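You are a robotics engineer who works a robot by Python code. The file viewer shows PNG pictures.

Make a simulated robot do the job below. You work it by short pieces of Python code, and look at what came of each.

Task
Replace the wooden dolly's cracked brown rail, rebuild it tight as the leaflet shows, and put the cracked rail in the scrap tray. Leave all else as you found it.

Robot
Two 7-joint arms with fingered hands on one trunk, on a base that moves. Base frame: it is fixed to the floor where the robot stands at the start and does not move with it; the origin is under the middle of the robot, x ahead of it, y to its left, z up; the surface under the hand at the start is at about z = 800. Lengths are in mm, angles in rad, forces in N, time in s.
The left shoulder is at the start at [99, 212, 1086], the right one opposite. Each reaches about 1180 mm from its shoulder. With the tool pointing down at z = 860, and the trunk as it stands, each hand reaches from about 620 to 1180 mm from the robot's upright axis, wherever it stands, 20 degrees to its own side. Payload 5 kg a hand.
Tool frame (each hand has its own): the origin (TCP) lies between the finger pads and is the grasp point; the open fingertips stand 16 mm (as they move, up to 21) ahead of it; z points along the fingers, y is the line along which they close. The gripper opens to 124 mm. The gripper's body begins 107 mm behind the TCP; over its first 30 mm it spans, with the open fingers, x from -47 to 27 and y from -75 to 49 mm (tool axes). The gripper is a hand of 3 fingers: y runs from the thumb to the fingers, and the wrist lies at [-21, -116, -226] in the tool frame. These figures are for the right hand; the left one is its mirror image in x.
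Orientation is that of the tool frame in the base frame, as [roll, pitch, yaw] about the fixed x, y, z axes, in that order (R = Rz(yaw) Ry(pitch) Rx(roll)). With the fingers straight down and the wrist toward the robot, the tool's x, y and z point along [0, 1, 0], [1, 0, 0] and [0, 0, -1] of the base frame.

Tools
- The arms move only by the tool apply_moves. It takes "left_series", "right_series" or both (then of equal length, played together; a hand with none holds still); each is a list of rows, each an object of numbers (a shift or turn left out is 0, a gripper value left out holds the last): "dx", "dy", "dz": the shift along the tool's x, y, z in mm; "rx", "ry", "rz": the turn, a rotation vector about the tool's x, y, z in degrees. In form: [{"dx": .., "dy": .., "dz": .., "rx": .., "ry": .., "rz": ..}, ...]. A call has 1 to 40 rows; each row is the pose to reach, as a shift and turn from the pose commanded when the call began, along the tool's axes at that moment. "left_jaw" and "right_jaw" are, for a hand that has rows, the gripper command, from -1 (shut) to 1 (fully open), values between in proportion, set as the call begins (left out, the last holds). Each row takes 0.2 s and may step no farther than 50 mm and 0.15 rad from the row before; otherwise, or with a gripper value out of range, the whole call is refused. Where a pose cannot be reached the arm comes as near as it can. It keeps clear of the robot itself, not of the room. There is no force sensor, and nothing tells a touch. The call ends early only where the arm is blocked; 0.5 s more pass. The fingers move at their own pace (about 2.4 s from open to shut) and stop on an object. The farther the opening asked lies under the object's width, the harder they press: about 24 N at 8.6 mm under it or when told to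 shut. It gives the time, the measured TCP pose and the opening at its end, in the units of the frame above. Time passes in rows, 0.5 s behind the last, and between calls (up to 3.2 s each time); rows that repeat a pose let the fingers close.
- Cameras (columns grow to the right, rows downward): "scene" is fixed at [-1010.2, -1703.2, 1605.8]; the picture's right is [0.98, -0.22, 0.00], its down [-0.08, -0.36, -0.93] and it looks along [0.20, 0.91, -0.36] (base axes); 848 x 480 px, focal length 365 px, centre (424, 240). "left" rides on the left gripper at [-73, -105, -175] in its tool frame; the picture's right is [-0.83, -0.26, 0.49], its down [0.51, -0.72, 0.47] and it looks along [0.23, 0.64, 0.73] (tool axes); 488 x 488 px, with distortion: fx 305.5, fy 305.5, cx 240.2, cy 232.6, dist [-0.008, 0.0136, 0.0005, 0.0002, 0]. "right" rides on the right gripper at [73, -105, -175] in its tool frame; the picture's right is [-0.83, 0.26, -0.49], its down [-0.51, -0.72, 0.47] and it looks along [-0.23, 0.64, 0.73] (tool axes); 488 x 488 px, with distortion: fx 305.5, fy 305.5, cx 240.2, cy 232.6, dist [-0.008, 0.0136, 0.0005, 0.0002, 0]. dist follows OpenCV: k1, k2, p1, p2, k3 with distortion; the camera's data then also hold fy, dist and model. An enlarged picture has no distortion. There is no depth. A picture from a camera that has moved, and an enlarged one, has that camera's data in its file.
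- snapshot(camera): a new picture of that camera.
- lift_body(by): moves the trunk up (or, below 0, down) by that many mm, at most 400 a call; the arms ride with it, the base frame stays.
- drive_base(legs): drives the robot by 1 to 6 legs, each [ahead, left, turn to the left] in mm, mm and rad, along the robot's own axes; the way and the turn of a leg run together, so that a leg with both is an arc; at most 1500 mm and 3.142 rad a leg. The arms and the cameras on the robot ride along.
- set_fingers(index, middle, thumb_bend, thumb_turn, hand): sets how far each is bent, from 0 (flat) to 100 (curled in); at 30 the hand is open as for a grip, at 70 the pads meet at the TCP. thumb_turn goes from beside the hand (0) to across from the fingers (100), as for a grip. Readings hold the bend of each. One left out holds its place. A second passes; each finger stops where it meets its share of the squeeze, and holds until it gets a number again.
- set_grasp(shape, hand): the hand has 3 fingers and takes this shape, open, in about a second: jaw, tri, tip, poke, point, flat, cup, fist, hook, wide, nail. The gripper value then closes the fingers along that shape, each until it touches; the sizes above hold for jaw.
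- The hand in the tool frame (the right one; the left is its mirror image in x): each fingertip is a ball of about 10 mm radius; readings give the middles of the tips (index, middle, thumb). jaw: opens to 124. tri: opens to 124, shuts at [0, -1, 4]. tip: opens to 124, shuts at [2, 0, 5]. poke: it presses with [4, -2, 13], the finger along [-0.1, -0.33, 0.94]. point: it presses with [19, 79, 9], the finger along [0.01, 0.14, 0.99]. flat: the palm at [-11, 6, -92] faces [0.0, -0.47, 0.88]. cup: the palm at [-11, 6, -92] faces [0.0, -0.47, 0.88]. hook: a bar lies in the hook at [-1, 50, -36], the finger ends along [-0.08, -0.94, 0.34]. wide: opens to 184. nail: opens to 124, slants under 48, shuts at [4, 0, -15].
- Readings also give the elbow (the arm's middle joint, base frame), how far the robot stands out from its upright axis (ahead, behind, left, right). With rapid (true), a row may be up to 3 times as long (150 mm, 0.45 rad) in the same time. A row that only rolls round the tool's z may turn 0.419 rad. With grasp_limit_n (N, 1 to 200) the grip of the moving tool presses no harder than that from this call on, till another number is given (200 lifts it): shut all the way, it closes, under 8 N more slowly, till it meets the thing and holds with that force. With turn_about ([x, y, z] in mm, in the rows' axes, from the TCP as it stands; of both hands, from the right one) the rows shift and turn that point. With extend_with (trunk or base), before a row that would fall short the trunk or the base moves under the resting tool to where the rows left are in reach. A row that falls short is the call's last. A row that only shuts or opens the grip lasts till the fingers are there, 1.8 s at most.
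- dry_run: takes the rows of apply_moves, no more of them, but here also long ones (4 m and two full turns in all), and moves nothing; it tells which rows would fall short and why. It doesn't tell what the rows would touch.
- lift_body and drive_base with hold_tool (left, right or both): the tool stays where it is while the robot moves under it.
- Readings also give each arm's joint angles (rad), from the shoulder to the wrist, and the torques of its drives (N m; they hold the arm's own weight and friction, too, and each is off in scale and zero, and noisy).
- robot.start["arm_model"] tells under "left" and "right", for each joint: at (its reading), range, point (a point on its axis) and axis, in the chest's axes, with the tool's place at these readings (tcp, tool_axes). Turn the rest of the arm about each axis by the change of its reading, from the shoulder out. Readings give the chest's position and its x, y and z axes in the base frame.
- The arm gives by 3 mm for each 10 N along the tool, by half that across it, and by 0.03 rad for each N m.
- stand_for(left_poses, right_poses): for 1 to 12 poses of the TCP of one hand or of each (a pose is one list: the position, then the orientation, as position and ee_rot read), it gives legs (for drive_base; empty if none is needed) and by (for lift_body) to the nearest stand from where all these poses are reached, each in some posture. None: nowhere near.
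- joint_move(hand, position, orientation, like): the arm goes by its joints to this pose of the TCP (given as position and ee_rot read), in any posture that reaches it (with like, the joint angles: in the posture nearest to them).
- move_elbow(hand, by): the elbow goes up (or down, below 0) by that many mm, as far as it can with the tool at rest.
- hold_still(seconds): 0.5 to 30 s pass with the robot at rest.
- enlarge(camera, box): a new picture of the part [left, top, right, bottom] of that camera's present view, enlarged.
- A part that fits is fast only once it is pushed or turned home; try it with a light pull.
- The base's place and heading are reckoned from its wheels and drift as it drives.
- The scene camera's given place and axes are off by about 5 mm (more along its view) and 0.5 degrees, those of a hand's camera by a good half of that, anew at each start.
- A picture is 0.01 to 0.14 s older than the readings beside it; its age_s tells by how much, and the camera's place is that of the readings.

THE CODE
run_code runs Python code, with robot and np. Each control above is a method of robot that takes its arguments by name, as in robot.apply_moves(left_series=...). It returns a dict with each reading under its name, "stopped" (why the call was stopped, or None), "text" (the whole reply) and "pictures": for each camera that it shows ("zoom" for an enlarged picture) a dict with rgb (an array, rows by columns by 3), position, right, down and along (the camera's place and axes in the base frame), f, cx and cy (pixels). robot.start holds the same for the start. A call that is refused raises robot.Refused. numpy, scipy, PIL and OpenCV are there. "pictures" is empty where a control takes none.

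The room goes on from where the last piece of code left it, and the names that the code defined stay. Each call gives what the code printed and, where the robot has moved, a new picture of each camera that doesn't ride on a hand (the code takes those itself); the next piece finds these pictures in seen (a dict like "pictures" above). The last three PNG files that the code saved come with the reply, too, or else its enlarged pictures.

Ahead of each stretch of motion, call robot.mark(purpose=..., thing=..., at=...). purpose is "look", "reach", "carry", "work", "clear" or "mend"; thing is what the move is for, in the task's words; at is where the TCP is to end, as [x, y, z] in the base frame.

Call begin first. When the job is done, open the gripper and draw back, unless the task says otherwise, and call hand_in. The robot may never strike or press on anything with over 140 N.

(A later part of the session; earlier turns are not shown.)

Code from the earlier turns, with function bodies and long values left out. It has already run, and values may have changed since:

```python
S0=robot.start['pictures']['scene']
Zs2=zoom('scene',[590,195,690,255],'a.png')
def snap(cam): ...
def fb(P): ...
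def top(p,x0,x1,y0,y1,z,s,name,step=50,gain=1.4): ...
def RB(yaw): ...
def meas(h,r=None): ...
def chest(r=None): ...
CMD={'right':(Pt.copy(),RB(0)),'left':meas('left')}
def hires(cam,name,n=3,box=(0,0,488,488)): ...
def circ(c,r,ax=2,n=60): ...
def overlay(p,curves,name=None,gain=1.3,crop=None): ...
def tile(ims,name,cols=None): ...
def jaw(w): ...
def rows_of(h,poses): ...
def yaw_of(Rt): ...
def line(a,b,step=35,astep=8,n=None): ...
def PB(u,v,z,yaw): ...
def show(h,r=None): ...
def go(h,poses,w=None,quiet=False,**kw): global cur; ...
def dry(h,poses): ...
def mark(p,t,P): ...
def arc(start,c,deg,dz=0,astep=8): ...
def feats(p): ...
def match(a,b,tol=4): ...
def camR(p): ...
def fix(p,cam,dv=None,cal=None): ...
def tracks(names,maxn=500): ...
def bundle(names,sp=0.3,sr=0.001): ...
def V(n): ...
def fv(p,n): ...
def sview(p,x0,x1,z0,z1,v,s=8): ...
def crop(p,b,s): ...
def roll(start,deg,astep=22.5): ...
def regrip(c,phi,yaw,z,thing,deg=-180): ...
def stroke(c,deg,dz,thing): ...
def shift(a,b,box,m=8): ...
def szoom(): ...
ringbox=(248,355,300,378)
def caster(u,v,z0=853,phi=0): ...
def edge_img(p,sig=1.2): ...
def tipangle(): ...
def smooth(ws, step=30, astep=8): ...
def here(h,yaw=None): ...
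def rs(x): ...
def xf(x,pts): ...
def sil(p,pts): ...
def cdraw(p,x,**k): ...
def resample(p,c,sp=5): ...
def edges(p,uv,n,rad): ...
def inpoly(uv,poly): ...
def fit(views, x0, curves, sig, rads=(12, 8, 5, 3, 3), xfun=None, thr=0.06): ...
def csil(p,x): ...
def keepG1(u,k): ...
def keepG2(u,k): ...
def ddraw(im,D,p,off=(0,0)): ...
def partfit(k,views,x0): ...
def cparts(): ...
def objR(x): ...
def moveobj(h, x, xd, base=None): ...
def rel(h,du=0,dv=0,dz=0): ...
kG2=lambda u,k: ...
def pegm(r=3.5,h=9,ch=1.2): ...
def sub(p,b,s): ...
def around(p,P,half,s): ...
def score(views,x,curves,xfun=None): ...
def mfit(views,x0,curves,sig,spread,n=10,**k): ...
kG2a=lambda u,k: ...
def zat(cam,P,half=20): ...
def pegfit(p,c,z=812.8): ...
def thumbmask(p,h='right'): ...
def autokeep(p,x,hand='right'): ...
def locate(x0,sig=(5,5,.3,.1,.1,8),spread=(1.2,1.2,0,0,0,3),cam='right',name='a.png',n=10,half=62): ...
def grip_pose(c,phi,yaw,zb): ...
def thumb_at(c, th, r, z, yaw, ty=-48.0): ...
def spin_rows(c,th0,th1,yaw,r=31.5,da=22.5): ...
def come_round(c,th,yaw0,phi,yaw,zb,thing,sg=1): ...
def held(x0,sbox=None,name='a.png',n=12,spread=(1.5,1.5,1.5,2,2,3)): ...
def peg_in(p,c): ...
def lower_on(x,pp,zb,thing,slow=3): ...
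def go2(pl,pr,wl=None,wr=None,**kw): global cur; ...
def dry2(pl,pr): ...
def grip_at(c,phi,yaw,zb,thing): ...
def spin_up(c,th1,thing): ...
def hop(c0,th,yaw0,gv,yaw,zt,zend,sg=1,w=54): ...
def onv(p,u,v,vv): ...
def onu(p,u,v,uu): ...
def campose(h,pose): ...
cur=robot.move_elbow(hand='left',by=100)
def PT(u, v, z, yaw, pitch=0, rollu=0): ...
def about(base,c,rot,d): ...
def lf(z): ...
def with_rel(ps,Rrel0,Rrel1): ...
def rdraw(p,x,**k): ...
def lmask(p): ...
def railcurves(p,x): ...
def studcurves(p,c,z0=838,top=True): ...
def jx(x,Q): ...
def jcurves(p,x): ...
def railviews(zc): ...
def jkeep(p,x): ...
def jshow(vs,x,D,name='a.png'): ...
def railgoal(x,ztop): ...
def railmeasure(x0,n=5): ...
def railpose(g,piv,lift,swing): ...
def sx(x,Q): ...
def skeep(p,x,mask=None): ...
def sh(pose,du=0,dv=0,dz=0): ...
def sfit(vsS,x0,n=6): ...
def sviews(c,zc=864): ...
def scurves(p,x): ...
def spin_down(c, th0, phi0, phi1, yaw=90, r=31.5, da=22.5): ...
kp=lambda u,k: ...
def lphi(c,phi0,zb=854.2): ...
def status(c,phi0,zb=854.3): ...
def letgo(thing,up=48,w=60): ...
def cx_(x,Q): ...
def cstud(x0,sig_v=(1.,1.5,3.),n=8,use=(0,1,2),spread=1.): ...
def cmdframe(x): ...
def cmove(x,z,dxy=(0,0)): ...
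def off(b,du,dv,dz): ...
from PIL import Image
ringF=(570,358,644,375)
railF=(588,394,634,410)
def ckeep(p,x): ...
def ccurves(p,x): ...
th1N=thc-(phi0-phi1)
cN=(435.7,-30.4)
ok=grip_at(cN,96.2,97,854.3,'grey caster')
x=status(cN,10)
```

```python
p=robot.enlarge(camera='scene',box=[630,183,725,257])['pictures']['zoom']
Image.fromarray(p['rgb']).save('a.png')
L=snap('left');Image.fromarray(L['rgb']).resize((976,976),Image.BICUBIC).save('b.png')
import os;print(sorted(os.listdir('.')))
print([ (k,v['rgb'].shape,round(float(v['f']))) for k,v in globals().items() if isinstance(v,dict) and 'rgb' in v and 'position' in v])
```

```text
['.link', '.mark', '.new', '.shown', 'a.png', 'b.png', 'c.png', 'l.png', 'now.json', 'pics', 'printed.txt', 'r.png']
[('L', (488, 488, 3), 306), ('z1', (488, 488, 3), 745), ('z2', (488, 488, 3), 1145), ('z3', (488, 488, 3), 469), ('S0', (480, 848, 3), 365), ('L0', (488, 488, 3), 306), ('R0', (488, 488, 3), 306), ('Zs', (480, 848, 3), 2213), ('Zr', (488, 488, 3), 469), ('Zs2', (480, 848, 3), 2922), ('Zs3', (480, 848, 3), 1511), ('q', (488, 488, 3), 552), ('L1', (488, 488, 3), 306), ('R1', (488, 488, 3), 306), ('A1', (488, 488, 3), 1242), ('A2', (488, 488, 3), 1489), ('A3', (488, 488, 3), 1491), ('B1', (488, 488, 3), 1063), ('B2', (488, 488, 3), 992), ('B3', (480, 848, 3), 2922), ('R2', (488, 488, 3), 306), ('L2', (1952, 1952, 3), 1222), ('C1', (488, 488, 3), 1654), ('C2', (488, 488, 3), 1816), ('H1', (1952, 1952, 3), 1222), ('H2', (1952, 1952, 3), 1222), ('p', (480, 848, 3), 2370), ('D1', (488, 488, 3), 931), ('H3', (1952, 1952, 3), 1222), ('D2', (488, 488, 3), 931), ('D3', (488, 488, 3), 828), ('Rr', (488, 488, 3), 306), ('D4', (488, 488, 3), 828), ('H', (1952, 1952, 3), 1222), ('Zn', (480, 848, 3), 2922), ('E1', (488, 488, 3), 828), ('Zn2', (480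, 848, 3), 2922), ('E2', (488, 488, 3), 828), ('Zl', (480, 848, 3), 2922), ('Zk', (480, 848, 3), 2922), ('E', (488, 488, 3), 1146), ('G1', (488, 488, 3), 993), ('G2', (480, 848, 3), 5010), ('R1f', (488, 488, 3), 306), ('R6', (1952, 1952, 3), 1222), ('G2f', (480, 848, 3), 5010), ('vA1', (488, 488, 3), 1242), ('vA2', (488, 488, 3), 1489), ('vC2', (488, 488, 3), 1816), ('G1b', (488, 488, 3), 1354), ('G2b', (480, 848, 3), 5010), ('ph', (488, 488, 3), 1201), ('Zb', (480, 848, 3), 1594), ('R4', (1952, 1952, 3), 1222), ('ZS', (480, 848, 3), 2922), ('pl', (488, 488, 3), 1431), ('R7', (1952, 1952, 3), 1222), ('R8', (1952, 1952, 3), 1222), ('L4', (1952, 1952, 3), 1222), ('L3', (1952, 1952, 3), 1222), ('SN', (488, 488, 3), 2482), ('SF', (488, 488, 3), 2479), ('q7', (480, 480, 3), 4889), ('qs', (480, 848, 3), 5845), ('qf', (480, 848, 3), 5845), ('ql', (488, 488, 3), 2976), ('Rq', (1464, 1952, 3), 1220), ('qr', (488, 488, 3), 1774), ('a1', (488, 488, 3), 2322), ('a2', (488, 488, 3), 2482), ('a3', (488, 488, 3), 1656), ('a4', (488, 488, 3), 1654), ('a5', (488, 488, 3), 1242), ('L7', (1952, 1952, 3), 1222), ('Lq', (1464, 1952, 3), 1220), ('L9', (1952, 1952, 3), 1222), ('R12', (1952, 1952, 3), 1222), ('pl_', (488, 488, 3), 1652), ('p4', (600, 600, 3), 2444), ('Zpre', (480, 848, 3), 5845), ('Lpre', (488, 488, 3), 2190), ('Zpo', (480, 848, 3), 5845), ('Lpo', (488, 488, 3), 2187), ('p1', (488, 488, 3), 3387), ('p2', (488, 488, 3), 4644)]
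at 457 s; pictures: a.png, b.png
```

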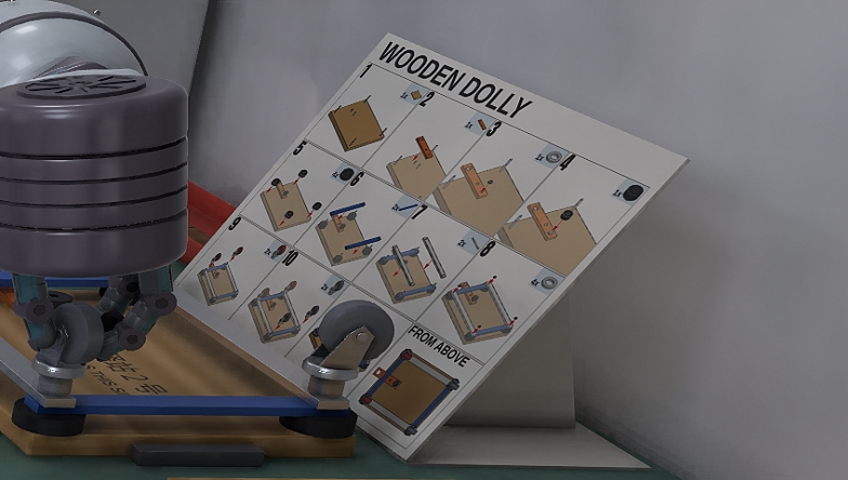

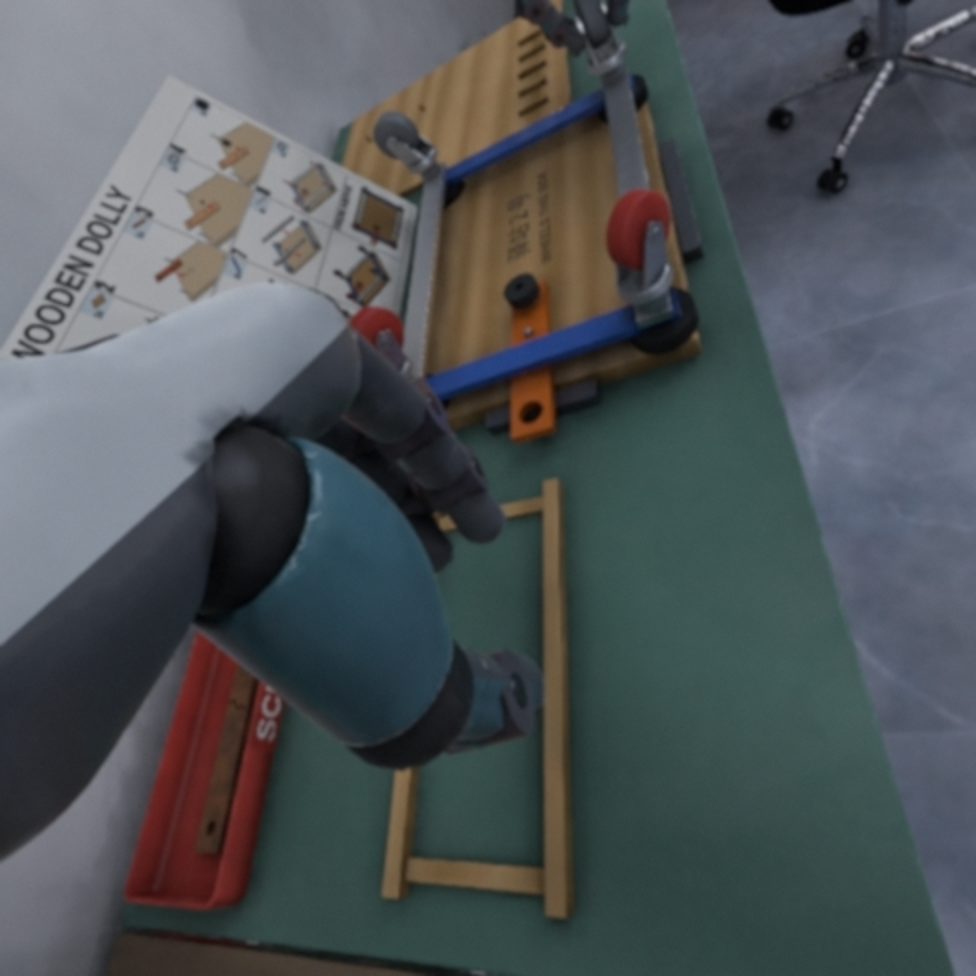

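```python
a=CMD['right']
back=arc(a,cN,16,astep=8.4);e=back[-1]
mark('clear','grey caster',PB(380,-90,1040,5)[0])
go('right',back+[e,off(e,0,0,14),off(e,0,0,32),off(e,0,0,52)],w=58,quiet=True)
s=here('right',5)
p=smooth([s,(s[0],s[1],1000,s[3]),(385,-90,1040,s[3])],step=24)
go2([CMD['left']]*len(p),p,124,124)
show('left');show('right')
Zk=szoom()
for b_ in [ringbox,(254,393,297,408),ringF,railF]: print(b_,shift(Zs2,Zk,b_,8))
tile([Image.fromarray(q['rgb']) for q in (Zs2,Zk)],'a.png',cols=1)
tile([Image.fromarray(snap(c_)['rgb']).resize((800,800),Image.BICUBIC) for c_ in('left','right')],'b.png')
```

```text
left t 461.4 P [ 481.01  559.13 1009.9 ] yaw -70.5 dP [ 1.01 -0.87 -0.1 ] dR [-0.03 -0.01 -0.46] w 119.2 bend [31.0, 30.0, 11.0, 98.0] stop None
right t 461.4 P [ 384.68  -88.91 1039.8 ] yaw 5.2 dP [-0.32  1.09 -0.2 ] dR [ 0.19 -0.25  0.17] w 118.8 bend [30.0, 30.0, 33.0, 97.0] stop None
left t 461.4 P [ 481.01  559.13 1009.9 ] yaw -70.5 dP [ 1.01 -0.87 -0.1 ] dR [-0.03 -0.01 -0.46] w 119.2 bend [31.0, 30.0, 11.0, 98.0] stop None
right t 461.4 P [ 384.68  -88.91 1039.8 ] yaw 5.2 dP [-0.32  1.09 -0.2 ] dR [ 0.19 -0.25  0.17] w 118.8 bend [30.0, 30.0, 33.0, 97.0] stop None
(248, 355, 300, 378) (0.20000000000000018, -0.1999999999999993, 0.9568889141082764)
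(254, 393, 297, 408) (0.20000000000000018, -1.0, 0.9439484477043152)
(570, 358, 644, 375) (0.5999999999999996, -0.1999999999999993, 0.9604951739311218)
(588, 394, 634, 410) (1.0, -0.8000000000000007, 0.9408206939697266)
at 461 s; pictures: scene, a.png, b.png
```

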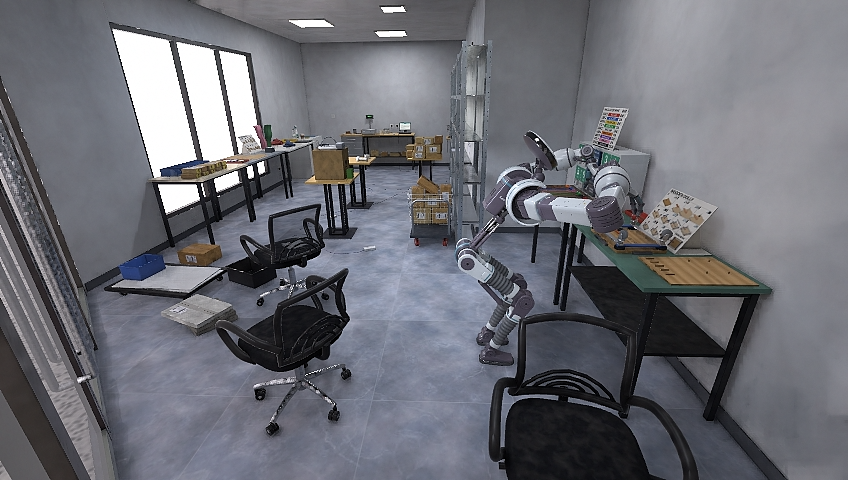

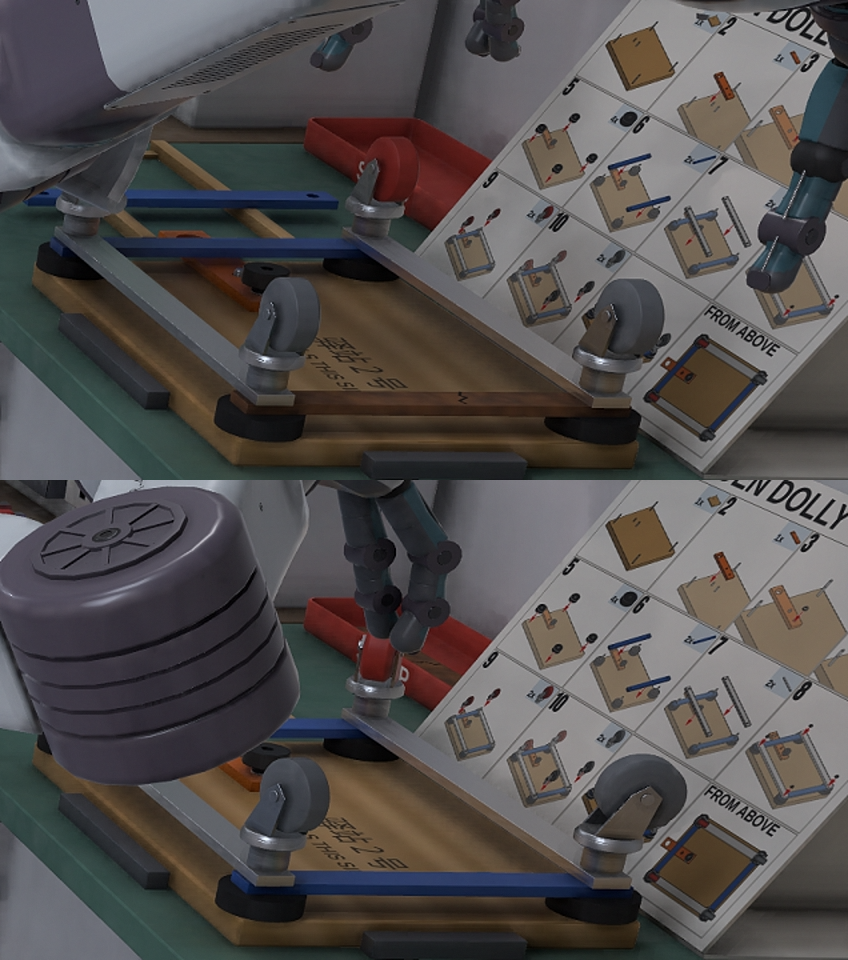

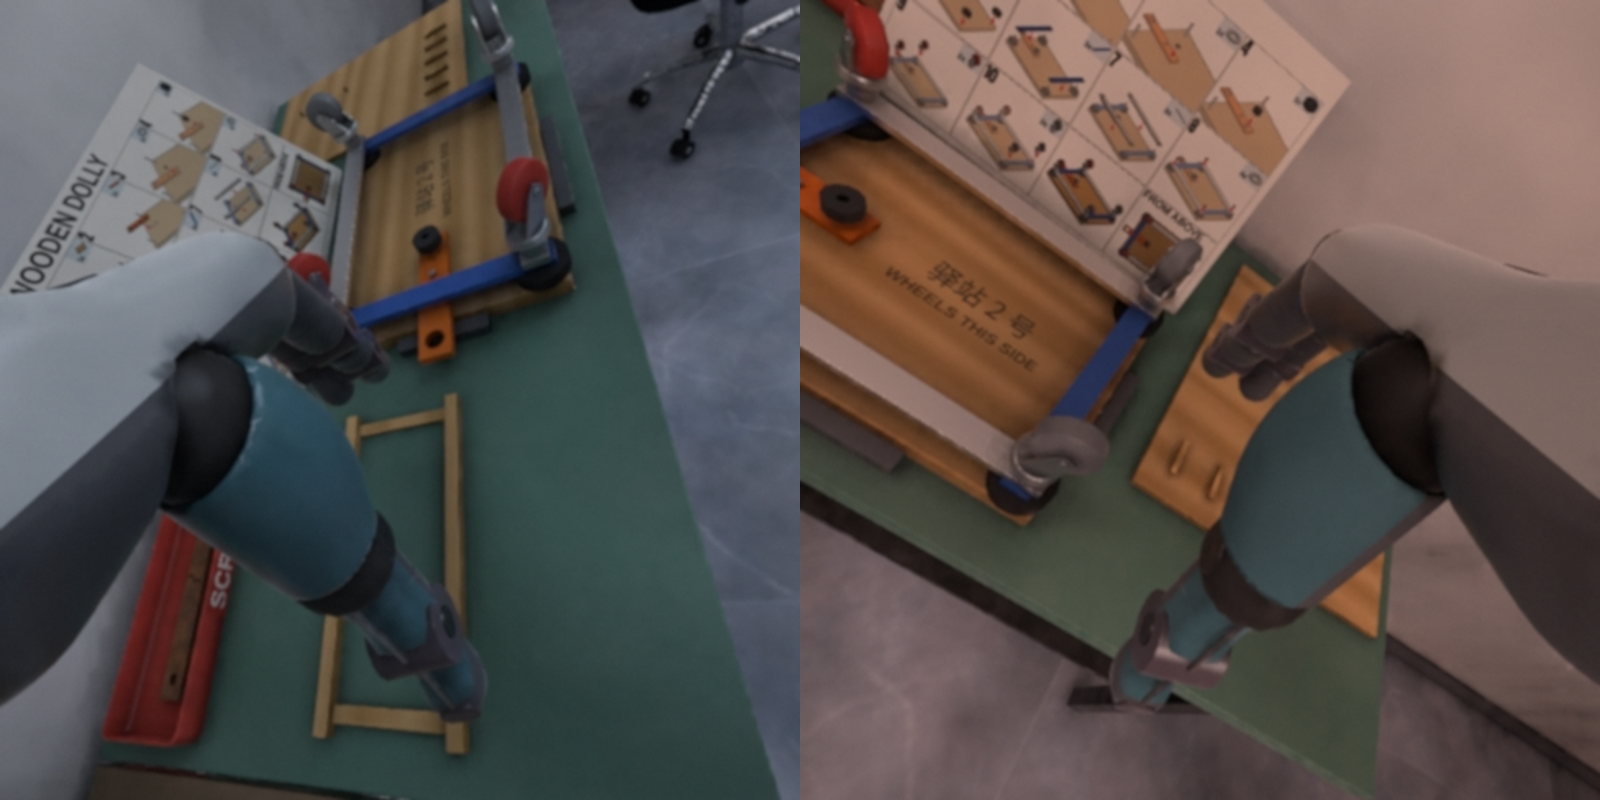

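```python
def br(p,g=1.4):
    im=Image.fromarray(np.clip(p['rgb']*g,0,255).astype(np.uint8))
    return im.crop((180,0,668,480)) if im.width>600 else im
ims=[br(zat('scene',[435,-31,865],11)),br(zat('scene',[655,-31,865],11)),br(zat('scene',[655,289,868],10)),
     br(zat('left',[435,289,870],48)),br(zat('right',[655,289,880],40)),br(robot.enlarge(camera='left',box=[40,290,220,470])['pictures']['zoom'])]
tile(ims,'a.png',cols=3)
S1=snap('scene');tile([Image.fromarray(S0['rgb']),Image.fromarray(S1['rgb'])],'b.png',cols=1)
```

```text
at 461 s; pictures: a.png, b.png
```

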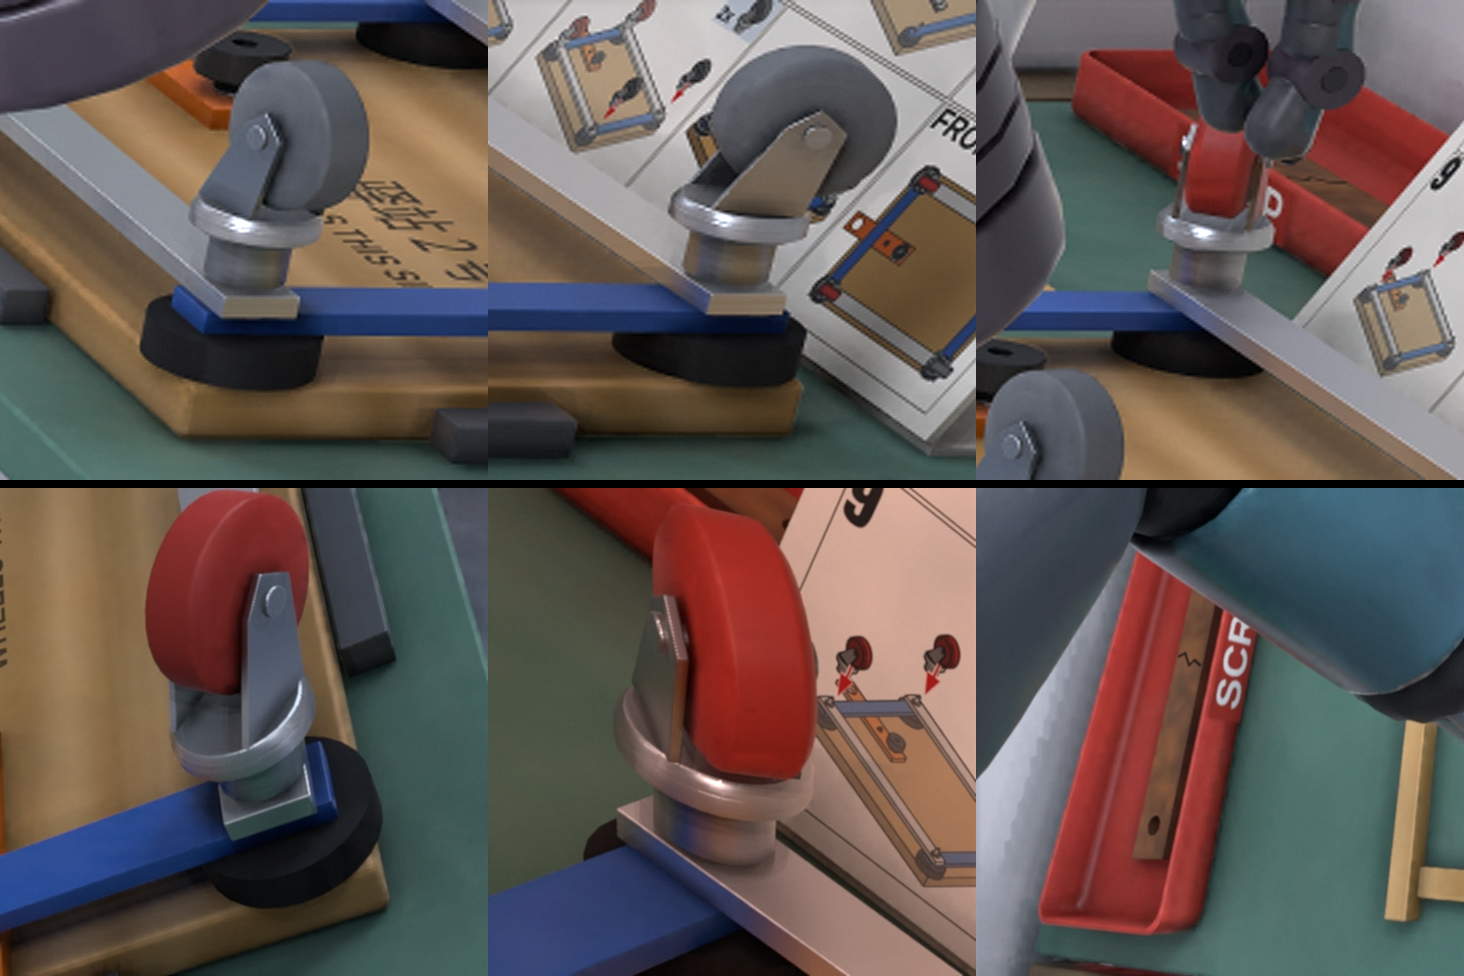

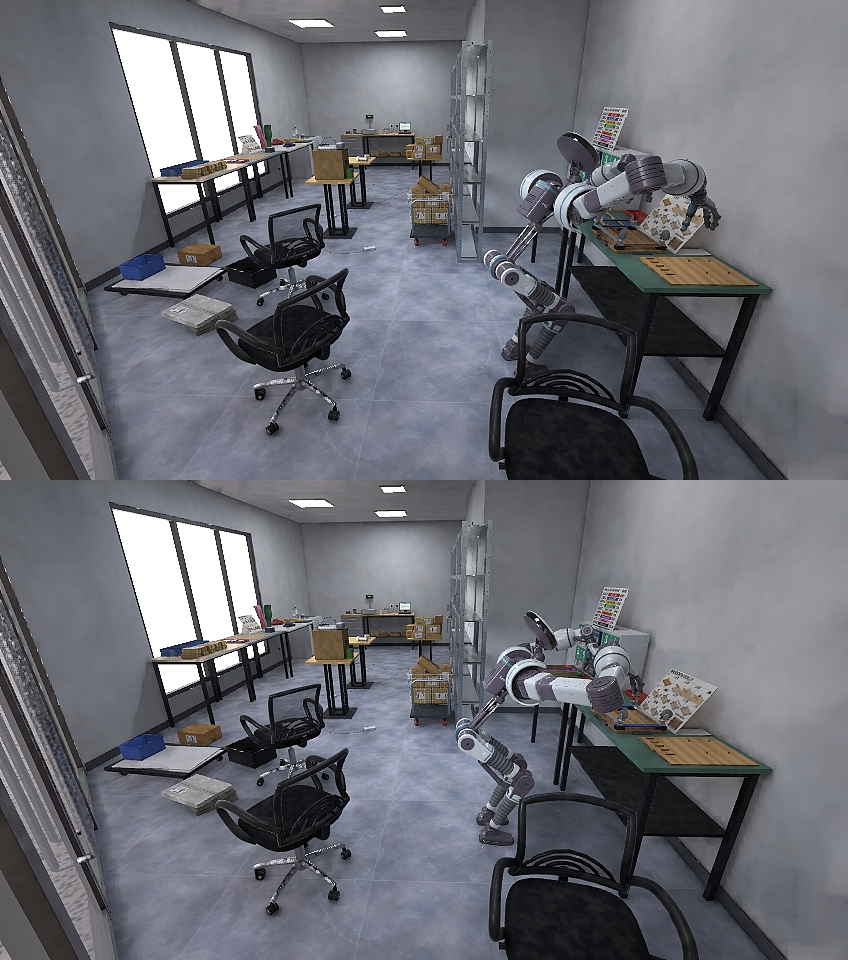

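Request:
hand_in()

```text
Handed in.
```

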